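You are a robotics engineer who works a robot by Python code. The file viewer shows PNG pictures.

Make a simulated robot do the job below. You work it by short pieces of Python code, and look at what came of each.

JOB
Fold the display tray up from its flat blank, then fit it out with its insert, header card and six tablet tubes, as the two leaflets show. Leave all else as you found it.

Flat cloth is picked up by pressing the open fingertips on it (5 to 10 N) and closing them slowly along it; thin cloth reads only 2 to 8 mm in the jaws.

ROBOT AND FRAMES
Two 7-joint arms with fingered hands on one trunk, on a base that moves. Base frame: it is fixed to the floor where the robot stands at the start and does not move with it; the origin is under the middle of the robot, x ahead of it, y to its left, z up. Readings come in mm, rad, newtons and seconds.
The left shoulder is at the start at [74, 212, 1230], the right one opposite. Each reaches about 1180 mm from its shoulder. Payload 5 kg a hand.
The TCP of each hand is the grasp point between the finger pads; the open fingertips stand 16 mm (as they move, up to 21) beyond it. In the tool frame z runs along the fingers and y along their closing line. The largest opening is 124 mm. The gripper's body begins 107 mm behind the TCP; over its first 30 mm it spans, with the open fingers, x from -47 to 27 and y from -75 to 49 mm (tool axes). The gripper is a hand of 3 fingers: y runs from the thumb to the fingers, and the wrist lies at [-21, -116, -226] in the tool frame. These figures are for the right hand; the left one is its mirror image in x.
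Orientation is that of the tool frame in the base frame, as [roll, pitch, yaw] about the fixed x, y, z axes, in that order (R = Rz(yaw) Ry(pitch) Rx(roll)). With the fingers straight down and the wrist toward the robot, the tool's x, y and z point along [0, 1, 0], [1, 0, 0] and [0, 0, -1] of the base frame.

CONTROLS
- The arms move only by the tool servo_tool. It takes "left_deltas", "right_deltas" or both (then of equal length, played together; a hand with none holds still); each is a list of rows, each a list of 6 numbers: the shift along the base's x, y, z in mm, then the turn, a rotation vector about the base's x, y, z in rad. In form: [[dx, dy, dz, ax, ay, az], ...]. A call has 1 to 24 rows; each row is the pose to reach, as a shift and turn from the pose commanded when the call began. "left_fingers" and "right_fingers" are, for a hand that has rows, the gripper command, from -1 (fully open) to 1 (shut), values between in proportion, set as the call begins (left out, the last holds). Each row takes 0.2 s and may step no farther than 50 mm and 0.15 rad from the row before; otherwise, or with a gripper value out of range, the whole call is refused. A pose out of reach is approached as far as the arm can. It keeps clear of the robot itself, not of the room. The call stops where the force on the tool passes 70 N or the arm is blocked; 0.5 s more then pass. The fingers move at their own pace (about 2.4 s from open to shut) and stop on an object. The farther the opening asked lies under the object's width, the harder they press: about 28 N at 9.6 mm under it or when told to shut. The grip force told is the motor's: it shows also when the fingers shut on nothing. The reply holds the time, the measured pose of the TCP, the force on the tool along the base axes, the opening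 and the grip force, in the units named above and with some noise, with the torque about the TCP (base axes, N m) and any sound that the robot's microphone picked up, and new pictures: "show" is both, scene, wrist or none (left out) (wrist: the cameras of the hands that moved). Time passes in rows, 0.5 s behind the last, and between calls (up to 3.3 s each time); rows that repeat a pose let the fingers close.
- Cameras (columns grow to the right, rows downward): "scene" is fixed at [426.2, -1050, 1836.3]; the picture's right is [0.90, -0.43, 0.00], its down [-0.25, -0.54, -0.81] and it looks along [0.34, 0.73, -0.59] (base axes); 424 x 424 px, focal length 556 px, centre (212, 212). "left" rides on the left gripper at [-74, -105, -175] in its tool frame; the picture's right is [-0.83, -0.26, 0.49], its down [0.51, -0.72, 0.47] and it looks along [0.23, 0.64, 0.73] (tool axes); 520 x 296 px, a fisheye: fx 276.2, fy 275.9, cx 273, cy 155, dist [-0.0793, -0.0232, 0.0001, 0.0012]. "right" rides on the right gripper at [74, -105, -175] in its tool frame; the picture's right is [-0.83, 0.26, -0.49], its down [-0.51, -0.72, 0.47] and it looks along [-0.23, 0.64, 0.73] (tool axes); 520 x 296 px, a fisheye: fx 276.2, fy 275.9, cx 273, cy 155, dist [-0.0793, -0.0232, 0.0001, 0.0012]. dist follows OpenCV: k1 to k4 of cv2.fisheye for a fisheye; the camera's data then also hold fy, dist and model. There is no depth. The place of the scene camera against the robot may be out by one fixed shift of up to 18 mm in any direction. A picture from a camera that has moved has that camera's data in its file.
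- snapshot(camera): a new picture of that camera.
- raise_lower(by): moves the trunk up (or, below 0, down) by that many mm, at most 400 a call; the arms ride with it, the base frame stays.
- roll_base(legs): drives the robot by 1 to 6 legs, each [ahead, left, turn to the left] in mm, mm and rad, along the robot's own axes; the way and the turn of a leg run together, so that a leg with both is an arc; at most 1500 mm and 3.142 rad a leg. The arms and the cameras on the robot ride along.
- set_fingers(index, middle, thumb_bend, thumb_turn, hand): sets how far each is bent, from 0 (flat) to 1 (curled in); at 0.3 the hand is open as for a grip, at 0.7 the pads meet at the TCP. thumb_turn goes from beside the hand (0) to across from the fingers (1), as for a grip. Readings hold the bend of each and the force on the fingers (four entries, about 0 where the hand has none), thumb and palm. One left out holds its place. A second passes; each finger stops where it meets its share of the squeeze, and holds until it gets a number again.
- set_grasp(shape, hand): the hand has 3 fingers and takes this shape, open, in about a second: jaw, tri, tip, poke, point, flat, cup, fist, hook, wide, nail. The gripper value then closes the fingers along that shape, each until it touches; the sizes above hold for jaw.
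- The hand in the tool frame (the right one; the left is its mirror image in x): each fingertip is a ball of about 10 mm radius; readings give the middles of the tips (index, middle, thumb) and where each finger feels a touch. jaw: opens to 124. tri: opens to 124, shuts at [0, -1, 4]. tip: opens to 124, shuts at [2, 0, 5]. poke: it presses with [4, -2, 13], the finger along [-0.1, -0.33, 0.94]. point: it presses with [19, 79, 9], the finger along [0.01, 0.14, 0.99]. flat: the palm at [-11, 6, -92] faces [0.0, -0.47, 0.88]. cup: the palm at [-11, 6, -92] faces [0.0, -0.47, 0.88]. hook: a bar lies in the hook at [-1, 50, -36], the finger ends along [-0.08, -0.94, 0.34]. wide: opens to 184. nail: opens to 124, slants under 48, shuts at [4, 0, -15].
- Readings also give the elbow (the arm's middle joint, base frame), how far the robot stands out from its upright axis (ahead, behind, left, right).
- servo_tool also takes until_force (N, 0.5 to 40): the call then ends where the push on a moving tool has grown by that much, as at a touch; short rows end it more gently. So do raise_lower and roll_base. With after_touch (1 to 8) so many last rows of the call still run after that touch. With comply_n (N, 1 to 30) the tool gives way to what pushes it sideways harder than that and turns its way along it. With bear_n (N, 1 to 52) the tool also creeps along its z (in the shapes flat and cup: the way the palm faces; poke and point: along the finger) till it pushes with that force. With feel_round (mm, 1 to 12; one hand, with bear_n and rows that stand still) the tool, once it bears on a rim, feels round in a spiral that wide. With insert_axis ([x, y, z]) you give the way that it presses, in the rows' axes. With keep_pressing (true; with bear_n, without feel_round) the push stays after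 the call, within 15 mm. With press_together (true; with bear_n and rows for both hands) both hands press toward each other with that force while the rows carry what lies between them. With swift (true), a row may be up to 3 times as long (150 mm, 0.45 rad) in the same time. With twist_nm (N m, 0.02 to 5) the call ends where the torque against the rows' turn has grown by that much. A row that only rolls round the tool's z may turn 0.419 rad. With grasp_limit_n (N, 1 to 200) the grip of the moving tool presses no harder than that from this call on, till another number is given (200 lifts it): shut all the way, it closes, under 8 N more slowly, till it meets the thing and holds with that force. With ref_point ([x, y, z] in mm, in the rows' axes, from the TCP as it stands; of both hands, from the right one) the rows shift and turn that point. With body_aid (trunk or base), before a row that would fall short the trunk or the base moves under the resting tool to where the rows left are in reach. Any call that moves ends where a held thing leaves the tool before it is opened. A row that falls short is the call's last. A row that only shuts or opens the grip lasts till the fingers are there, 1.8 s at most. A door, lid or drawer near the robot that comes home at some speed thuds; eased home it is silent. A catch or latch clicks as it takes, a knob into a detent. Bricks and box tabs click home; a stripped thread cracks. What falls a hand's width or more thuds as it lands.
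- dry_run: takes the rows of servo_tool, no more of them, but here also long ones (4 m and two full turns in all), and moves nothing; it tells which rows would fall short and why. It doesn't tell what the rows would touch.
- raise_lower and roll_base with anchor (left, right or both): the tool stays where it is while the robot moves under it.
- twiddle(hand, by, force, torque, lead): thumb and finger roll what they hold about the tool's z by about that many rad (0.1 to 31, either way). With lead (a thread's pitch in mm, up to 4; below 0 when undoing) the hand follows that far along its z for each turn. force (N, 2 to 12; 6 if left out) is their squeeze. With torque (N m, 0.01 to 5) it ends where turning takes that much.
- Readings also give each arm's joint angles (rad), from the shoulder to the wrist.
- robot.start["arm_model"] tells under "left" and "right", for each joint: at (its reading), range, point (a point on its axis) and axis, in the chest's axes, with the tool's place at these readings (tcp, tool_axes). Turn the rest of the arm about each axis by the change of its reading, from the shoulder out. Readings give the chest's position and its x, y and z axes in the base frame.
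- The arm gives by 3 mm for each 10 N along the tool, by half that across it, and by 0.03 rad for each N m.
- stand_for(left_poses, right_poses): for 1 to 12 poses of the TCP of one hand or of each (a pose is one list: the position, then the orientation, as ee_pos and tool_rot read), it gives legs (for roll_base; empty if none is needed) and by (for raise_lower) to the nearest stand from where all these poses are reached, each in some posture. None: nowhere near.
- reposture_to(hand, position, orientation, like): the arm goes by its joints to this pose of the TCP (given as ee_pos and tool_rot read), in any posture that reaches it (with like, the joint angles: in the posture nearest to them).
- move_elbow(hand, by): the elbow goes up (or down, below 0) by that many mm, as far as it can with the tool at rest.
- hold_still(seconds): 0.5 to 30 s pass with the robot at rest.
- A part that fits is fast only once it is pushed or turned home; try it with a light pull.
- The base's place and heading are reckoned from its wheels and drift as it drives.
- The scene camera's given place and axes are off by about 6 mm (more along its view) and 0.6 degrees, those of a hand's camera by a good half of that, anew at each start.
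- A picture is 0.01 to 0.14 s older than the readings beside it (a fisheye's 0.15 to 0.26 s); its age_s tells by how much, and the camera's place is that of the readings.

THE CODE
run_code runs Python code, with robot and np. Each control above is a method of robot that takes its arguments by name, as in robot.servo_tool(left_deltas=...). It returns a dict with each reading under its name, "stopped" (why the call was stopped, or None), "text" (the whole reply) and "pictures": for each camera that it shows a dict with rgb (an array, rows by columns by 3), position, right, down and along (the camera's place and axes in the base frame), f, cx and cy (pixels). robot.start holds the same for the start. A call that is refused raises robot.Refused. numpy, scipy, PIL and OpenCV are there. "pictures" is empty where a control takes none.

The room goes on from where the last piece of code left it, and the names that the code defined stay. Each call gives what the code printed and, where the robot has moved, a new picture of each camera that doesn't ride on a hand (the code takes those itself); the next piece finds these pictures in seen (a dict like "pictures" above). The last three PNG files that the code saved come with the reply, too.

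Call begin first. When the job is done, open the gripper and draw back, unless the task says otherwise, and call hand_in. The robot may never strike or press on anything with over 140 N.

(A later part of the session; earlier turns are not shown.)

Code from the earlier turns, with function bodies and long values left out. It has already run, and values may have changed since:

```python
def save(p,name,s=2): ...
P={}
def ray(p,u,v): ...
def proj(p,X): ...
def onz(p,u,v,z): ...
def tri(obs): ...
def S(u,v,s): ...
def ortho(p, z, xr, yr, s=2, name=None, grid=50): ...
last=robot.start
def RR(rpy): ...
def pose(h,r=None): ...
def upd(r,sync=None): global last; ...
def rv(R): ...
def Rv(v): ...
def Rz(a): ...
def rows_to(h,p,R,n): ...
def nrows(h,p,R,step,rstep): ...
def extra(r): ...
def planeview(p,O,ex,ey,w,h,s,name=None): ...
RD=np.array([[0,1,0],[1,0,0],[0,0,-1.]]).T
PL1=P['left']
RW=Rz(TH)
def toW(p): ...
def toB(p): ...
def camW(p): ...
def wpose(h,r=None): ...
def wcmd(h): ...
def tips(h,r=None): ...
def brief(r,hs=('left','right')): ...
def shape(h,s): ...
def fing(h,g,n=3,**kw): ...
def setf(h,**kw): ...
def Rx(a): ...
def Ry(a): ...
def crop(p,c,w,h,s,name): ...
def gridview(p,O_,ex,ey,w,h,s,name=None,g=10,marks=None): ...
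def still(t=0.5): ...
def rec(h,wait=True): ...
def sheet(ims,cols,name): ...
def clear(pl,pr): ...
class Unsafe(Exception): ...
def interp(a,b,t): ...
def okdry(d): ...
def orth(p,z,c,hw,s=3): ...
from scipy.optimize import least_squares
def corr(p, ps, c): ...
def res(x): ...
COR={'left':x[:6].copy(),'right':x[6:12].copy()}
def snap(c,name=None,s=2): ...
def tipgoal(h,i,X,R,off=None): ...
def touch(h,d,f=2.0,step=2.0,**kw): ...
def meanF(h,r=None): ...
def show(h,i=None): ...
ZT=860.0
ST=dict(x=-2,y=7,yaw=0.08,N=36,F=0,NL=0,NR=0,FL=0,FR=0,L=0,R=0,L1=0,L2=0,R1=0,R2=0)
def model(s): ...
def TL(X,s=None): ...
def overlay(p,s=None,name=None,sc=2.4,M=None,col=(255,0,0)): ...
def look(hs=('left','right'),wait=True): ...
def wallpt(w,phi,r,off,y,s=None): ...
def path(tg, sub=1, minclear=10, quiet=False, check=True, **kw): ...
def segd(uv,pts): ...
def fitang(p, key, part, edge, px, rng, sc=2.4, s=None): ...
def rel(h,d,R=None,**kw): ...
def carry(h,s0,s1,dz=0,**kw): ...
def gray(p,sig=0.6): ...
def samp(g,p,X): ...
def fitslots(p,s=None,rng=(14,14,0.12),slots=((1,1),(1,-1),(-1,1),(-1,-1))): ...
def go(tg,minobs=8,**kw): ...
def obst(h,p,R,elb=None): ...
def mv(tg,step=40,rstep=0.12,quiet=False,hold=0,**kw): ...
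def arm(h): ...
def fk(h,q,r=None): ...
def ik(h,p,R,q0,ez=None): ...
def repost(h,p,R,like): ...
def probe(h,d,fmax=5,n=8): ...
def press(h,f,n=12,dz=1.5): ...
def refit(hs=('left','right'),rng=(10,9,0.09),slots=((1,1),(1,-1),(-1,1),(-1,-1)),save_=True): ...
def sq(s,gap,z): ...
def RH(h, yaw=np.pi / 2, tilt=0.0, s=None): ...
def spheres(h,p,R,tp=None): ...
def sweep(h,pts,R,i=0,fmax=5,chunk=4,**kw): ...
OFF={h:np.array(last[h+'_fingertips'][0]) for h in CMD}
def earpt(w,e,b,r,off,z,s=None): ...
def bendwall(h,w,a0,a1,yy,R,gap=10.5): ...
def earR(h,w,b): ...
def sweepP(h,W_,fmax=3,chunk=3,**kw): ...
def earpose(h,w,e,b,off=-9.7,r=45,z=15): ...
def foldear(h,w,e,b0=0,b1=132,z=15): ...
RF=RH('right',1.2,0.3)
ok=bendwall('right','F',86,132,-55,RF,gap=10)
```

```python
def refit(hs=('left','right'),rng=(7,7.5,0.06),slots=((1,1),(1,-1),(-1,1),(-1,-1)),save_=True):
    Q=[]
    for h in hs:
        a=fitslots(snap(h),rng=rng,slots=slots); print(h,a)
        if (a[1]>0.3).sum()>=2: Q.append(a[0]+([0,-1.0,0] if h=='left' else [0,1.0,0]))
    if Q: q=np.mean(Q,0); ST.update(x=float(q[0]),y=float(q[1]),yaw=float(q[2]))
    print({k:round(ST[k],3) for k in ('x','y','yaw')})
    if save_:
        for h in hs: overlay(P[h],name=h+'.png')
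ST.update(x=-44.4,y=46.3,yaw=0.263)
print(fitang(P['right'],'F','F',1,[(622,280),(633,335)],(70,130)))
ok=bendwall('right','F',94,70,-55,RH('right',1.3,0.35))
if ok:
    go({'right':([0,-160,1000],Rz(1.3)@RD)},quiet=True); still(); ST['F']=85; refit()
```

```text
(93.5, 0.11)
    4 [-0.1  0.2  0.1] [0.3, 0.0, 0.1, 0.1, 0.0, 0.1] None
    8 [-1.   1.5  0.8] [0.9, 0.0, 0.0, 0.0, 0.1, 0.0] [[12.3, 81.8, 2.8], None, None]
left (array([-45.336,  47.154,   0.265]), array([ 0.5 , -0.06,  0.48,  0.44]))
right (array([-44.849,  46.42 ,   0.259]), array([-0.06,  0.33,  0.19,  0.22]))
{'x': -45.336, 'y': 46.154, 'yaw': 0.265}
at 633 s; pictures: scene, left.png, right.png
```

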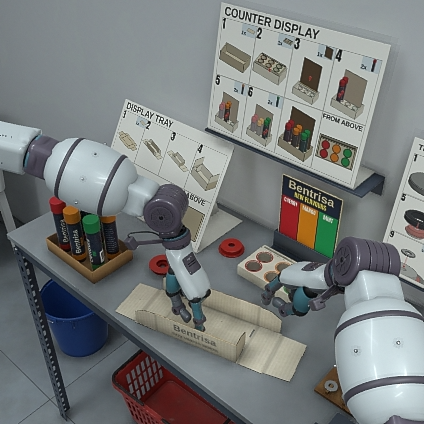

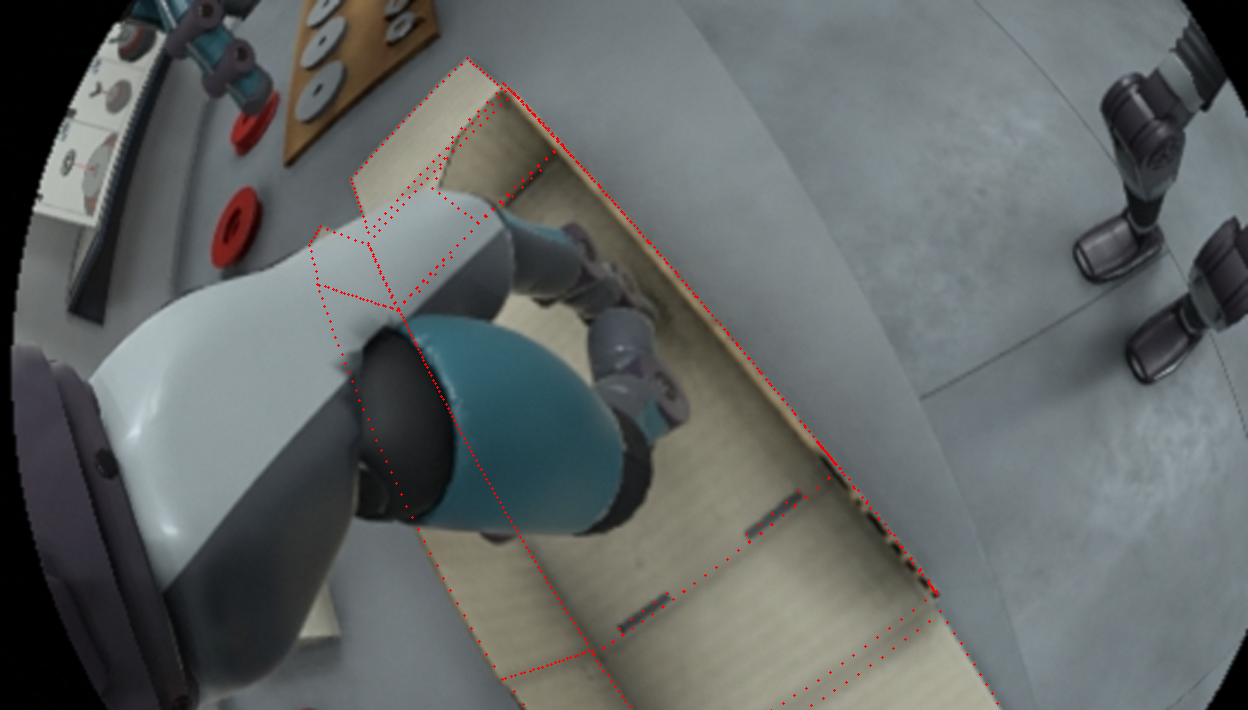

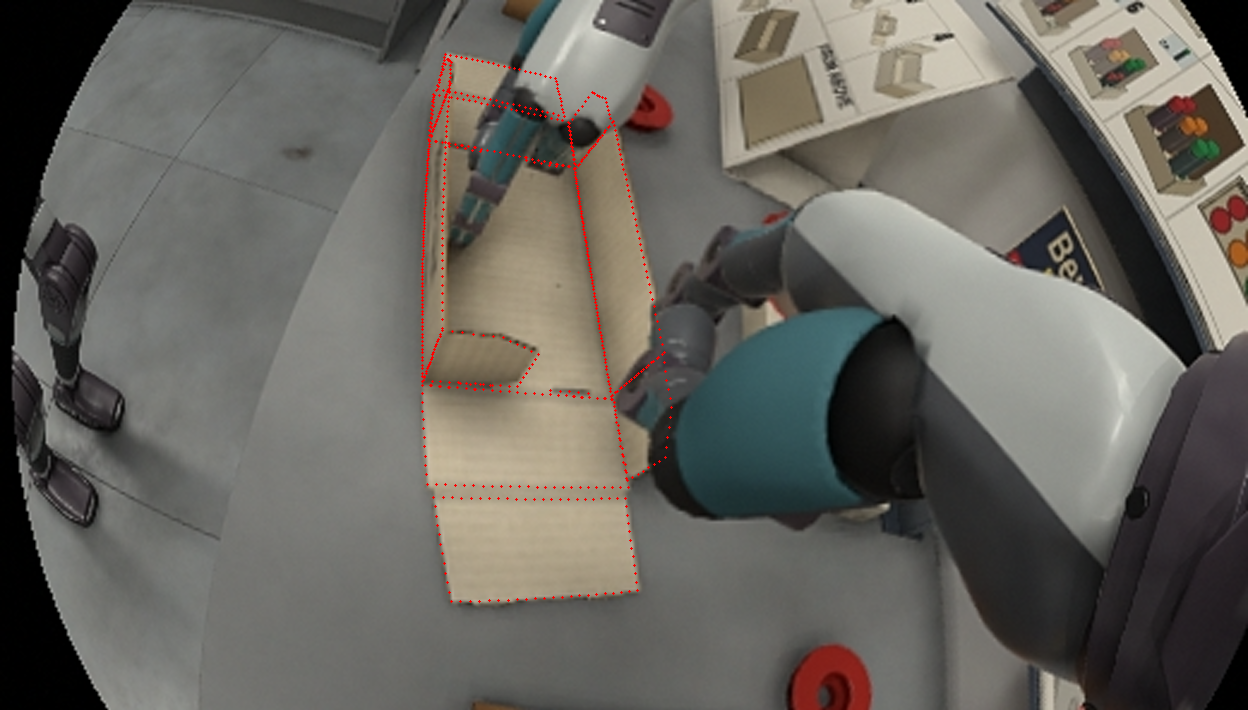

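```python
ST['F']=84
EYAW={'right':1.2,'left':1.45}
def earR(h,w,b):
    sx=-1 if w=='N' else 1
    lean=0.22*max(0,np.cos(np.radians(min(b,90))))
    return Rz(ST['yaw'])@Ry(sx*lean)@Rz(-ST['yaw'])@RH(h,EYAW[h],0.0+0.15*min(b,128)/128)
print(obst('right',*earpose('right','F','R',-6,-14)))
if foldear('right','F','R'):
    go({'right':([0,-170,1000],Rz(1.35)@RD)},quiet=True); still(); refit()
```

```text
(39.771095016212215, 'wrist', 'leaf3')
    3 [ 1.2  0.7 -0.8] [0.5, 0.1, 0.0, 0.0, 0.0, 0.1] [[28.1, 76.8, 1.4], None, None]
    6 [ 1.   0.3 -0.3] [0.6, 0.1, 0.0, 0.0, 0.0, 0.0] [[26.4, 83.0, 4.7], None, None]
    9 [ 0.1  0.2 -0.3] [0.5, 0.0, 0.1, 0.1, 0.1, 0.1] [[25.5, 84.4, 8.3], None, None]
    12 [ 0.9 -0.2 -0.5] [0.4, 0.0, 0.0, 0.0, 0.0, 0.1] [[25.6, 85.9, -3.0], None, None]
    15 [-0.8 -0.1  0.9] [0.4, 0.0, 0.0, 0.0, 0.0, 0.0] [[26.1, 86.1, -3.1], None, None]
    18 [0.2 0.9 0.2] [0.3, 0.0, 0.0, 0.1, 0.1, 0.1] [[20.0, 86.1, -21.1], None, None]
    21 [-0.1 -0.8 -0.6] [0.4, 0.0, 0.0, 0.0, 0.1, 0.0] [[14.1, 87.1, -2.8], None, None]
    24 [-0.2 -0.9  0.2] [0.6, 0.0, 0.0, 0.0, 0.0, 0.0] [[14.6, 85.5, -22.6], None, None]
left (array([-45.432,  46.912,   0.264]), array([ 0.51, -0.06,  0.48,  0.43]))
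right (array([-43.729,  46.418,   0.251]), array([0.24, 0.25, 0.2 , 0.21]))
{'x': -45.432, 'y': 45.912, 'yaw': 0.264}
at 655 s; pictures: scene, a_FR.png, left.png, right.png
```

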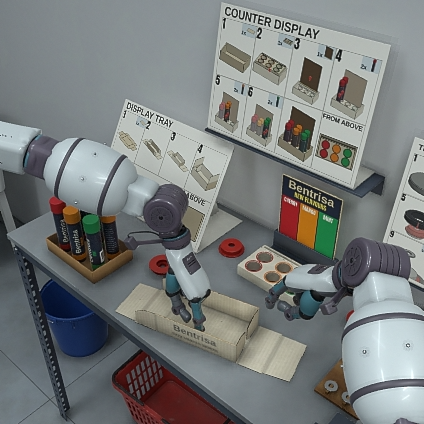

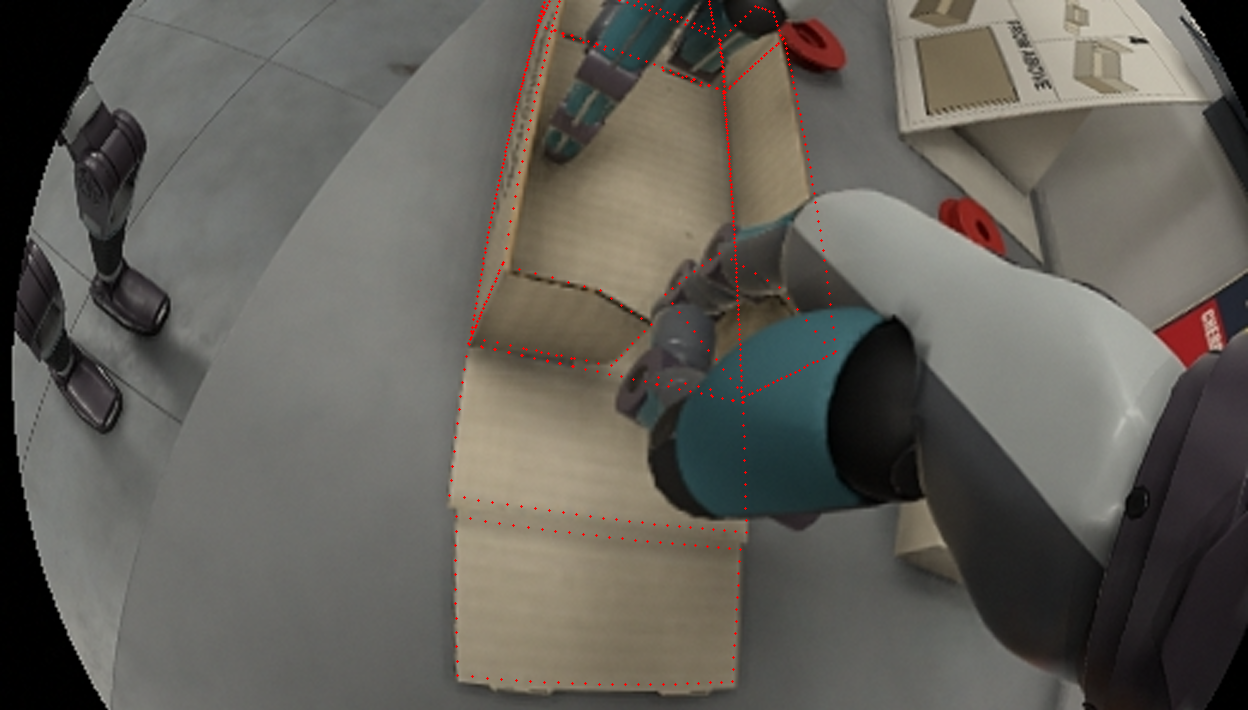

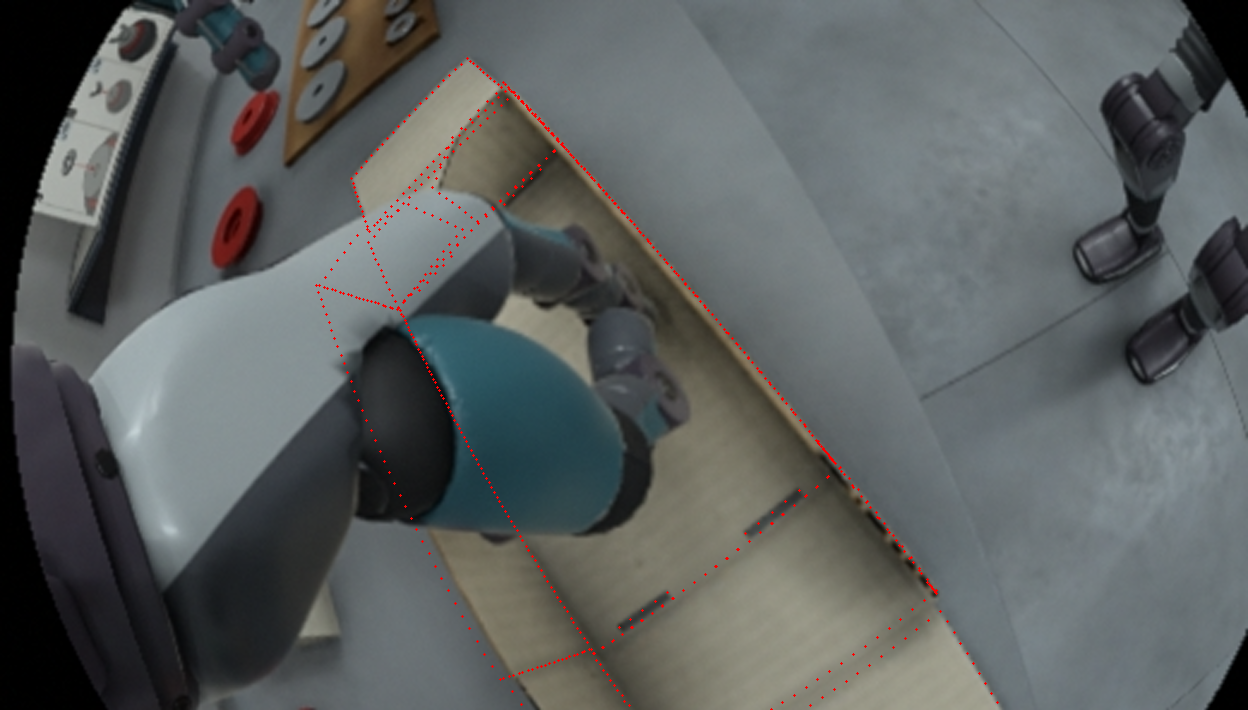

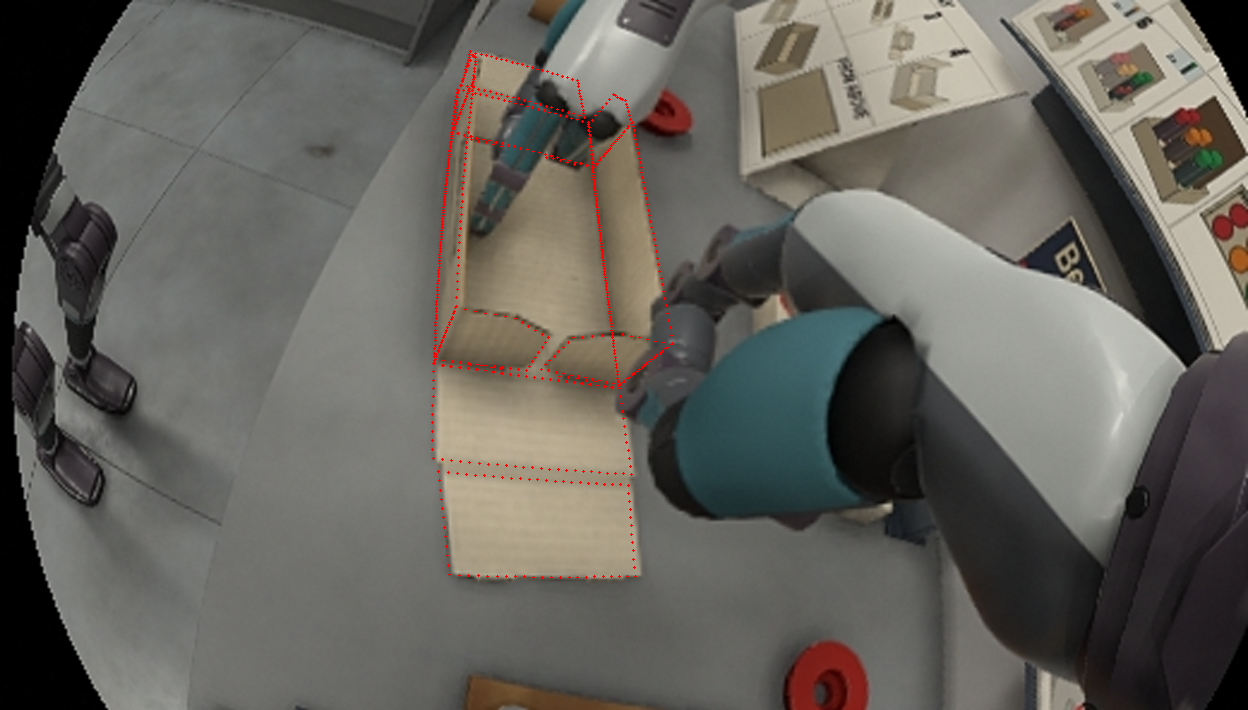

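```python
ST.update(F=89,N=88)
rel('left',[0,0,18],step=4,quiet=True); rel('left',[0,0,70],step=12,quiet=True); rel('left',[-25,90,20],quiet=True)
RRp=RH('right',1.4,0.35)
go({'right':(tipgoal('right',0,TL([-8,-8,95]),RRp,OFF['right']),RRp)},quiet=True)
go({'right':(tipgoal('right',0,TL([-8,-8,16]),RRp,OFF['right']),RRp)},step=10,until_force=3,quiet=True); still()
press('right',12); arm('right'); arm('left')
def earR(h,w,b):
    sx=-1 if w=='N' else 1
    lean=0.22*max(0,np.cos(np.radians(min(b,90))))
    return Rz(ST['yaw'])@Ry(sx*lean)@Rz(-ST['yaw'])@RH(h,1.4,0.15)
for w in 'NF': print(obst('left',*earpose('left',w,'L',-6,-14)),clear(earpose('left',w,'L',132),wcmd('right')))
still(); refit()
```

```text
[-25.2 -35.5 891.2] [[-51.9, 36.9, 872.6], [-54.4, 9.3, 916.8]] [ 1.4 -1.3 12.7] [12.9, 0.1, 0.1, 0.1, 0.0, 0.0] [[13.4, 85.8, 7.8], None, None] 
right [1.773, 0.562, -1.251, 1.653, 1.506, -1.475, -0.639] [-262. -427. 1085.] (90.00005130903591, 'fore260', 'jig')
left [2.498, 0.892, -1.995, 1.913, 1.948, -1.152, -0.597] [-354.  576. 1322.] (132.14601808714497, 'th', 'tubes')
(93.62334275608288, 'w2', 'tubes') (np.float64(44.8298351669315), 'mid0', 'mid0')
(11.611397147723423, 'w2', 'tubes') (np.float64(47.76336285014561), 'mid0', 'mid0')
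left (array([-52.094,  44.642,   0.24 ]), array([-0.02, -0.  ,  0.21,  0.29]))
right (array([-46.847,  50.11 ,   0.268]), array([0.16, 0.36, 0.27, 0.47]))
{'x': -46.847, 'y': 51.11, 'yaw': 0.268}
at 673 s; pictures: scene, left.png, right.png
```

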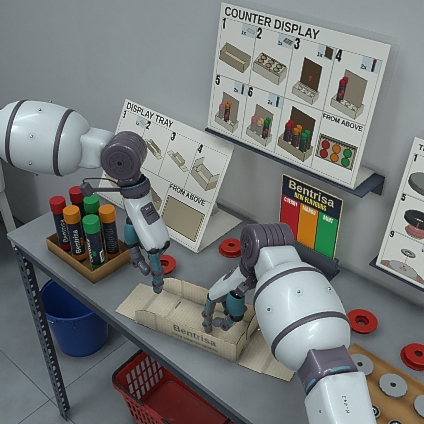

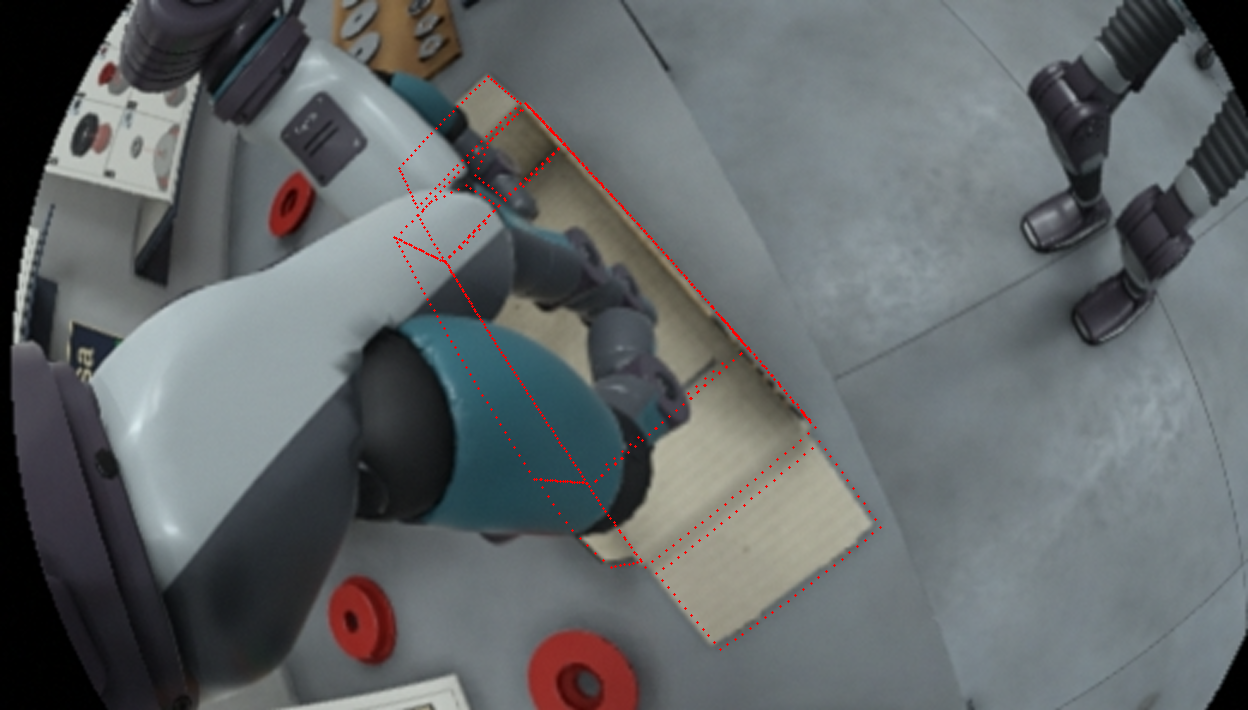

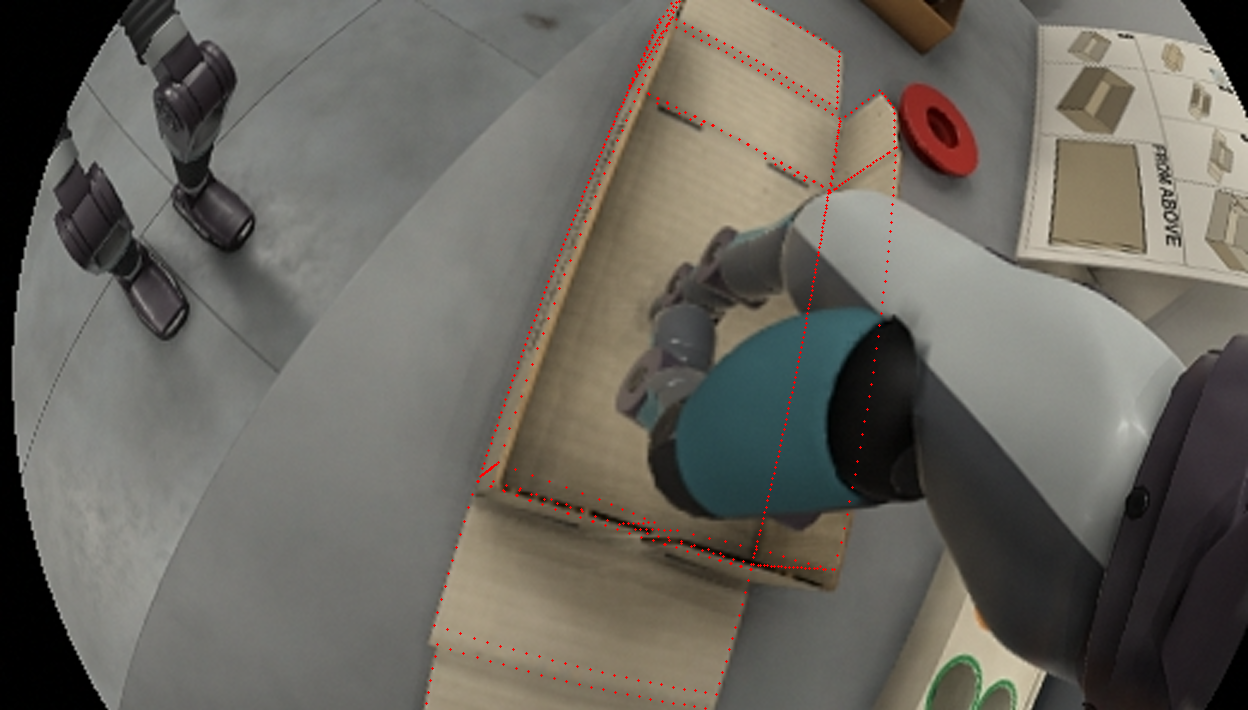

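```python
ST.update(x=-45.4,y=46.3,yaw=0.264)
def earR(h,w,b):
    sx=-1 if w=='N' else 1
    lean=0.24*max(0,np.cos(np.radians(min(b,90))))
    return Rz(ST['yaw'])@Ry(sx*lean)@Rz(-ST['yaw'])@RH(h,1.45,0.15 if w=='N' else 0.28-0.1*min(b,128)/128)
for w in 'NF': print(obst('left',*earpose('left',w,'L',-6,-14)),clear(earpose('left',w,'L',132),wcmd('right')))
ok=foldear('left','N','L'); arm('left')
if ok: ok=foldear('left','F','L'); arm('left')
if ok:
    go({'left':([-70,240,1010],Rz(-1.0)@RD)},quiet=True); look()
```

```text
(92.05303154695162, 'w2', 'tubes') (np.float64(45.001835183331295), 'mid0', 'mid0')
(37.054950543961176, 'th', 'tubes') (np.float64(46.88119374037639), 'mid0', 'mid0')
    3 [-0.7  0.4  0. ] [0.4, 0.0, 0.1, 0.0, 0.1, 0.0] [[-10.9, 80.8, 1.9], None, None]
    6 [0.4 0.2 1.4] [0.8, 0.0, 0.0, 0.0, 0.1, 0.0] [[-13.5, 86.4, 7.8], None, None]
    9 [-0.3  0.7  0.3] [0.5, 0.0, 0.0, 0.1, 0.0, 0.0] [[-14.2, 86.7, -3.3], None, None]
    12 [-1.  -0.  -0.6] [0.4, 0.0, 0.0, 0.0, 0.0, 0.1] [[-14.0, 87.4, -2.9], None, None]
    15 [-0.8 -0.1 -0.6] [0.5, 0.1, 0.1, 0.0, 0.0, 0.0] [[-19.2, 86.5, -21.0], None, None]
    18 [-0.5  0.9 -0.7] [0.1, 0.0, 0.1, 0.1, 0.0, 0.0] None
    21 [ 0.9 -0.2 -0.2] [0.4, 0.1, 0.0, 0.1, 0.0, 0.0] [[-20.7, 84.3, -20.4], None, None]
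    24 [-0.1  0.2 -0.1] [0.5, 0.0, 0.0, 0.1, 0.1, 0.1] [[-26.1, 86.4, -3.2], None, None]
left [2.447, 1.127, -2.03, 2.098, 1.686, -0.869, -0.298] [-435.  643. 1282.] (74.53401450566713, 'th', 'tubes')
    3 [ 0.   0.  -0.3] [0.0, 0.0, 0.0, 0.0, 0.0, 0.1] None
    6 [-0.1  0.3 -0.5] [0.5, 0.0, 0.0, 0.0, 0.0, 0.0] [[-25.0, 86.0, 0.3], None, None]
    9 [0.2 0.7 0. ] [0.8, 0.1, 0.1, 0.0, 0.1, 0.1] [[-25.3, 85.3, -3.3], None, None]
    12 [0.7 0.6 0.4] [0.4, 0.0, 0.0, 0.1, 0.1, 0.0] [[-25.8, 86.9, -3.2], None, None]
    15 [-0.6  0.2 -0.6] [0.4, 0.1, 0.0, 0.0, 0.0, 0.1] [[-23.1, 84.3, -20.7], None, None]
    18 [1.1 0.6 0.2] [0.4, 0.1, 0.1, 0.0, 0.1, 0.0] [[-22.4, 85.2, -21.0], None, None]
    21 [ 0.5 -0.   0.2] [0.2, 0.0, 0.0, 0.1, 0.0, 0.0] None
    24 [0.  0.3 0.2] [0.4, 0.0, 0.0, 0.0, 0.0, 0.0] [[-13.7, 85.2, -20.7], None, None]
left [2.346, 0.976, -1.97, 1.789, 1.979, -1.059, -0.494] [-376.  601. 1288.] (65.70767638776012, 'th', 'tubes')
at 715 s; pictures: scene, a_FL.png, left.png, right.png
```

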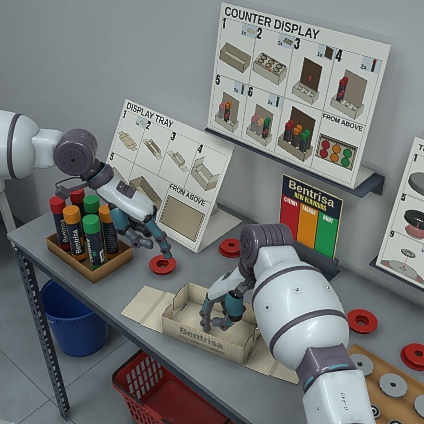

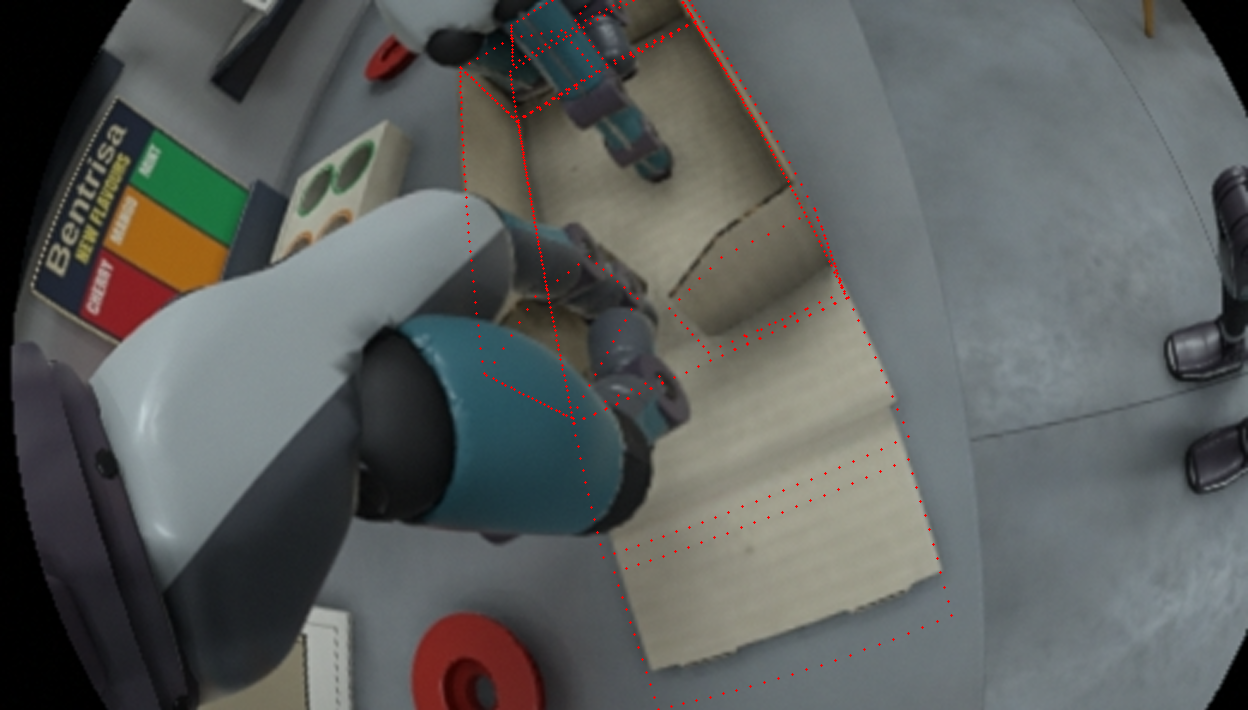

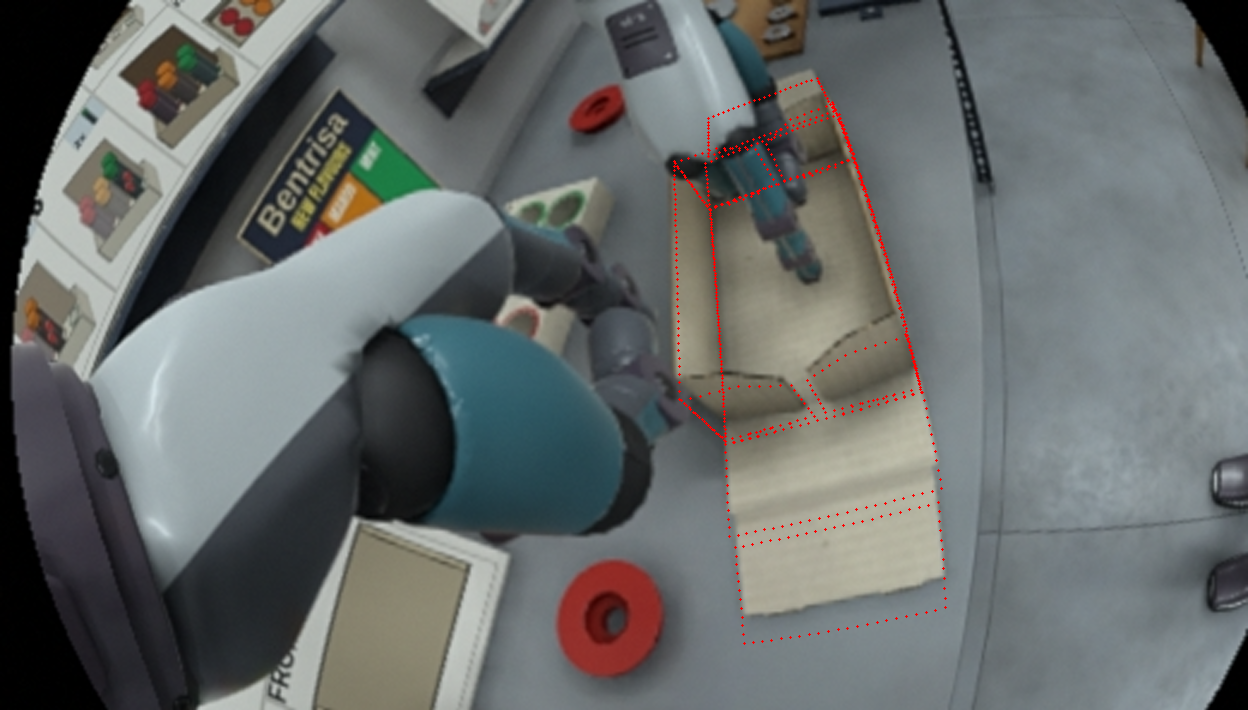

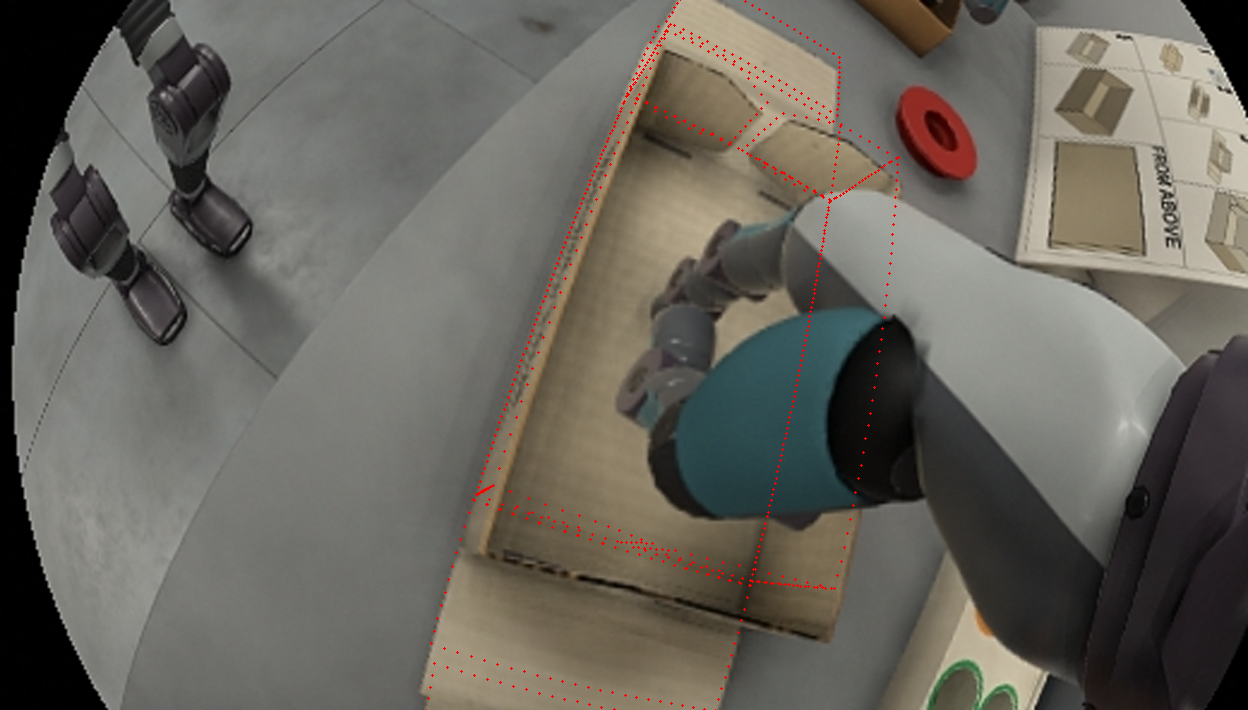

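```python
brief(last)
def fitpts(obs,s=None):
    # obs: (cam,(u,v) in overlay px, local xyz)
    s=s or ST
    def f(q): return np.ravel([proj(p,Rz(q[2])@np.array(X,float)+[q[0],q[1],ZT+2])-np.array(S(*uv,2.4)) for p,uv,X in obs])
    o=least_squares(f,[s['x'],s['y'],s['yaw']]); print('fit',o.x.round(3),o.fun.round(1)); return o.x
q=fitpts([(P['left'],(744,615),(53,218,0)),(P['left'],(944,577),(-53,218,0)),(P['left'],(811,69),(-53,-218,0))])
ST.update(x=q[0],y=q[1],yaw=q[2],NL=80,FL=80)
overlay(P['left'],name='left.png'); overlay(P['right'],name='right.png');
```

```text
t=715.2 stop=None
 l p=[-69.6, 240.1, 1009.1] F=[0.8, -0.1, -0.2] T=[-0.03, -0.02, -0.01] w=118.9 g=0.0 ff=[0.0, 0.0, 0.0, 0.0, 0.0, 0.0] tips=[[-44.3, 164.9, 1010.0], [-61.8, 254.3, 1078.0], [-68.7, 196.3, 1042.2]]
 r p=[-26.8, -32.5, 895.6] F=[0.9, 1.7, 13.7] T=[1.15, 0.31, -0.08] w=118.9 g=0.1 ff=[14.2, 0.1, 0.1, 0.0, 0.0, 0.1] tips=[[-52.8, 40.2, 871.0], [-14.2, -16.9, 964.9], [-54.7, 10.6, 915.6]]
fit [-41.05   31.421   0.27 ] [ 0.2  0.2 -0.2 -0.3  0.1  0.1]
at 715 s; pictures: left.png, right.png
```

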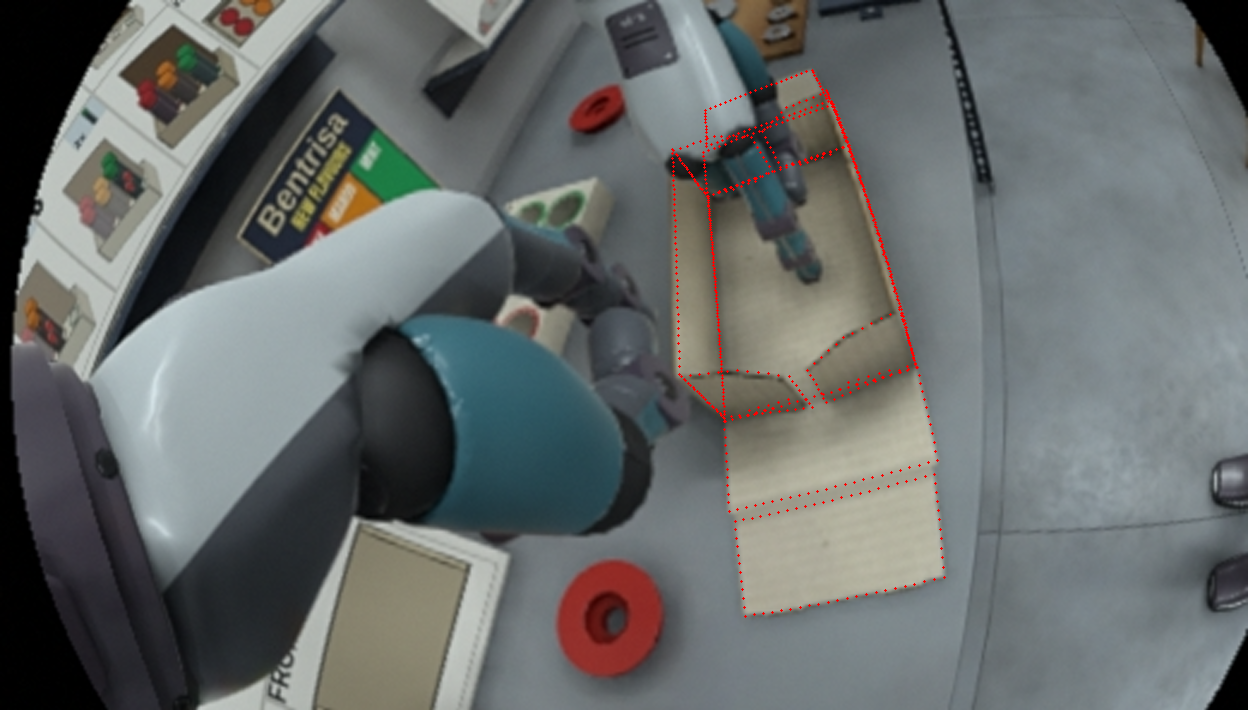

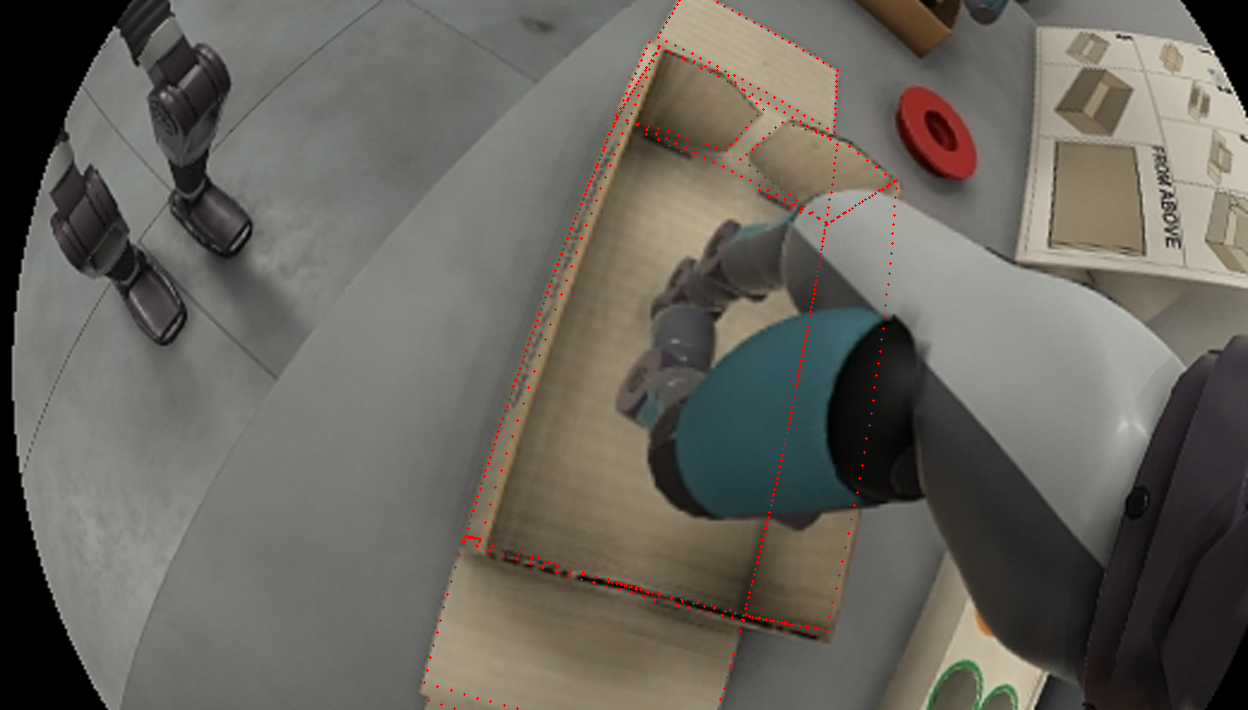

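```python
ST.update(x=-40.5,y=30.5,yaw=0.27)
print(clear(earpose('left','N','L',132),wcmd('right')))
def foldear(h,w,e,b0=0,b1=132,z=15):
    p,R=earpose(h,w,e,b0-6,-14,z=z)
    go({h:(p+[0,0,75],R)},quiet=True,step=18)
    r=go({h:(p,R)},step=9,quiet=True,until_force=3)
    if r['stopped']: return False
    B=np.linspace(b0,b1,3*max(1,int((b1-b0)/16+0.5)))
    ok=sweepP(h,[earpose(h,w,e,b,z=z) for b in B],fmax=2.5)
    if not ok: still(); look(); return False
    path({h:[earpose(h,w,e,b,-11,z=z) for b in np.arange(b1-6,60,-7)]},quiet=True)
    rel(h,[0,0,70],step=12,quiet=True); ST[w+e]=90
    return True
ok=foldear('left','N','L',76,134)
if ok: ok=foldear('left','F','L',76,134)
if ok:
    go({'left':([-70,240,1010],Rz(-1.0)@RD)},quiet=True); look(); brief(last)
```

```text
(np.float64(28.706069584115234), 'mid0', 'mid0')
    3 [0.2 0.2 0.1] [0.1, 0.1, 0.0, 0.1, 0.0, 0.1] None
    6 [-0.6  0.   0.3] [0.1, 0.0, 0.1, 0.0, 0.0, 0.0] None
    9 [-0.1  0.   0.2] [0.5, 0.1, 0.1, 0.1, 0.0, 0.0] [[-24.7, 85.4, -2.8], None, None]
    12 [-0.6  0.4 -0.4] [0.4, 0.0, 0.0, 0.1, 0.0, 0.0] [[-25.7, 86.1, -2.8], None, None]
    3 [ 0.6 -0.4  0. ] [0.2, 0.0, 0.0, 0.0, 0.1, 0.0] None
    6 [-0.3  0.4 -0.8] [0.2, 0.1, 0.0, 0.1, 0.0, 0.0] None
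    9 [-0.3  0.6  0.5] [0.4, 0.0, 0.0, 0.0, 0.0, 0.0] [[-14.4, 83.9, -21.0], None, None]
    12 [0.8 0.1 0.1] [0.4, 0.0, 0.0, 0.1, 0.1, 0.1] [[-15.1, 88.1, -3.4], None, None]
t=744.4 stop=None
 l p=[-70.6, 240.7, 1012.0] F=[-0.4, 1.2, 0.1] T=[0.0, 0.0, -0.03] w=119.1 g=0.0 ff=[0.1, 0.0, 0.0, 0.0, 0.1, 0.1] tips=[[-44.1, 164.7, 1012.4], [-62.2, 255.1, 1080.8], [-68.9, 197.0, 1045.1]]
 r p=[-28.1, -33.9, 895.6] F=[1.3, -1.3, 15.2] T=[1.16, 0.3, -0.13] w=118.9 g=0.1 ff=[15.8, 0.1, 0.0, 0.0, 0.0, 0.1] tips=[[-53.9, 36.0, 871.5], [-15.5, -18.4, 964.9], [-55.9, 9.2, 915.6]]
at 744 s; pictures: scene, left.png, right.png
```

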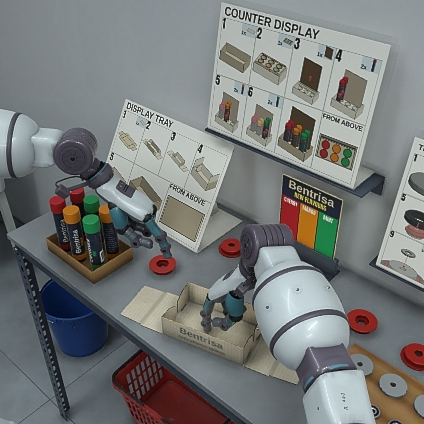

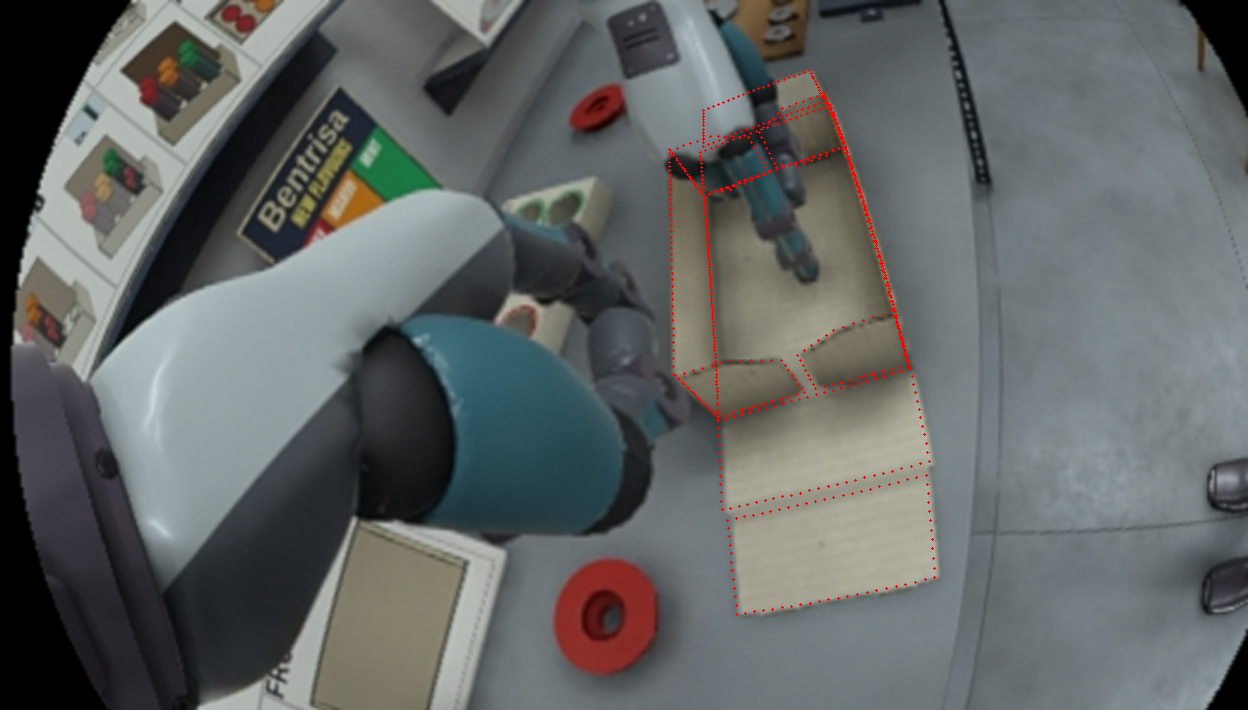

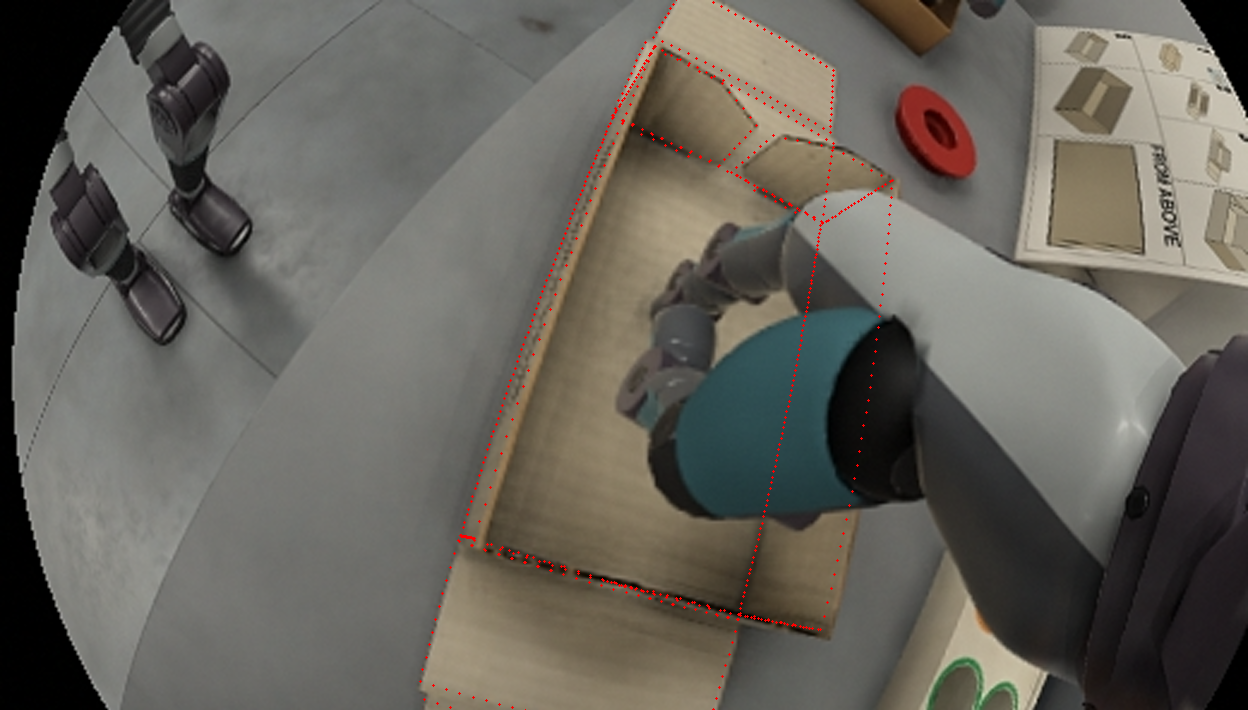

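```python
shape('left','nail'); fing('left',0.12,8); still(); print(last['left_fingertips'])
press('right',20)
RN=RH('left',np.pi/2,-0.08); ay=Rz(ST['yaw'])@np.array([0,1.,0])
pl=tipgoal('left',2,TL([0,218+16,16]),RN); print(obst('left',pl,RN))
go({'left':(pl+[0,0,70],RN)},quiet=True); arm('left')
go({'left':(pl,RN)},step=10,quiet=True); arm('left')
probe('left',[0,0,-1],4,10)
probe('left',-1.5*ay,6,12); print(last['left_fingertips'])
look()
```

```text
[[-2.4, 38.0, -8.6], [13.5, -4.5, -56.3], [-2.0, -37.4, -10.8]]
[-25.2 -35.5 888. ] [[-51.2, 38.1, 872.3], [-53.4, 9.2, 916.2]] [ 1.  -1.9 20. ] [20.0, 0.0, 0.0, 0.1, 0.1, 0.2] [[13.9, 85.3, 6.9], None, None] 
(6.1390986885600825, 'wrist', 'tubes')
left [2.197, 1.129, -1.892, 1.941, 2.03, -0.759, -0.737] [-429.  640. 1245.] (57.171564911070206, 'w2', 'tubes')
Traceback (most recent call last):
  File "code70", line 7, in <module>
    go({'left':(pl,RN)},step=10,quiet=True); arm('left')
    ~~^^^^^^^^^^^^^^^^^^^^^^^^^^^^^^^^^^^^^
  File "code32", line 13, in go
    if min(os_)[0]<min(minobs,os_[0][0]-1): raise Unsafe('obstacle %s %s'%(h,min(os_)))
                                            ^^^^^^^^^^^^^^^^^^^^^^^^^^^^^^^^^^^^^^^^^^^
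Unsafe: obstacle left (6.1390986885600825, 'wrist', 'tubes')
at 753 s; pictures: scene
```

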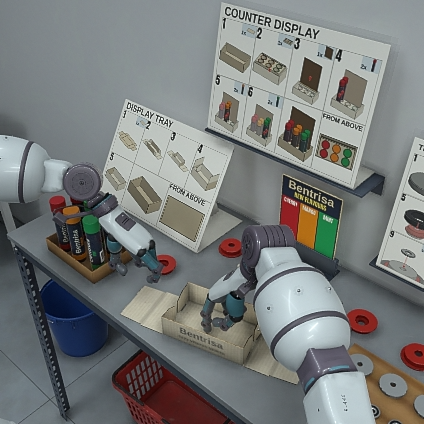

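```python
pl0=dict(PL1); pl0.update(position=np.array([550.4,78.6,1292.6]),right=np.array([-0.2603,-0.8304,-0.4926]),down=np.array([-0.7218,0.5062,-0.4719]),along=np.array([0.6413,0.2328,-0.7312]))
pl0=corr(camW(pl0),(None,RW.T@RD),COR['left']); pl1=corr(camW(PL1),(None,RW.T@Rz(0.55)@RD),COR['left'])
X,e=tri([(pl0,*S(691,499,2)),(pl1,*S(947,482,2))]); print(X,e)
for nm,uv in [('orange back',(769,407)),('green front',(848,456)),('orange front',(773,574))]: print(nm,onz(pl0,*S(*uv,2),X[2]).round(0))
print('red back',onz(pl1,*S(836,538,2),X[2]).round(0))
print(spheres('left',pl,RN)[:4])
```

```text
[ -39.1  446.8 1019. ] [0.8 0.8]
orange back [ -37.  385. 1019.]
green front [ -90.  379. 1019.]
orange front [-101.  446. 1019.]
red back [ -40.  511. 1019.]
[('cam', array([-193.84403253,  314.63792023, 1038.26301198]), 28), ('cam2', array([-159.78906182,  319.05738562, 1040.65618886]), 25), ('wrist', array([-106.23361577,  354.24191383, 1085.23043225]), 58), ('w2', array([-100.02812493,  309.32530551, 1037.67004768]), 45)]
at 753 s; pictures: none, as the robot has not moved
```

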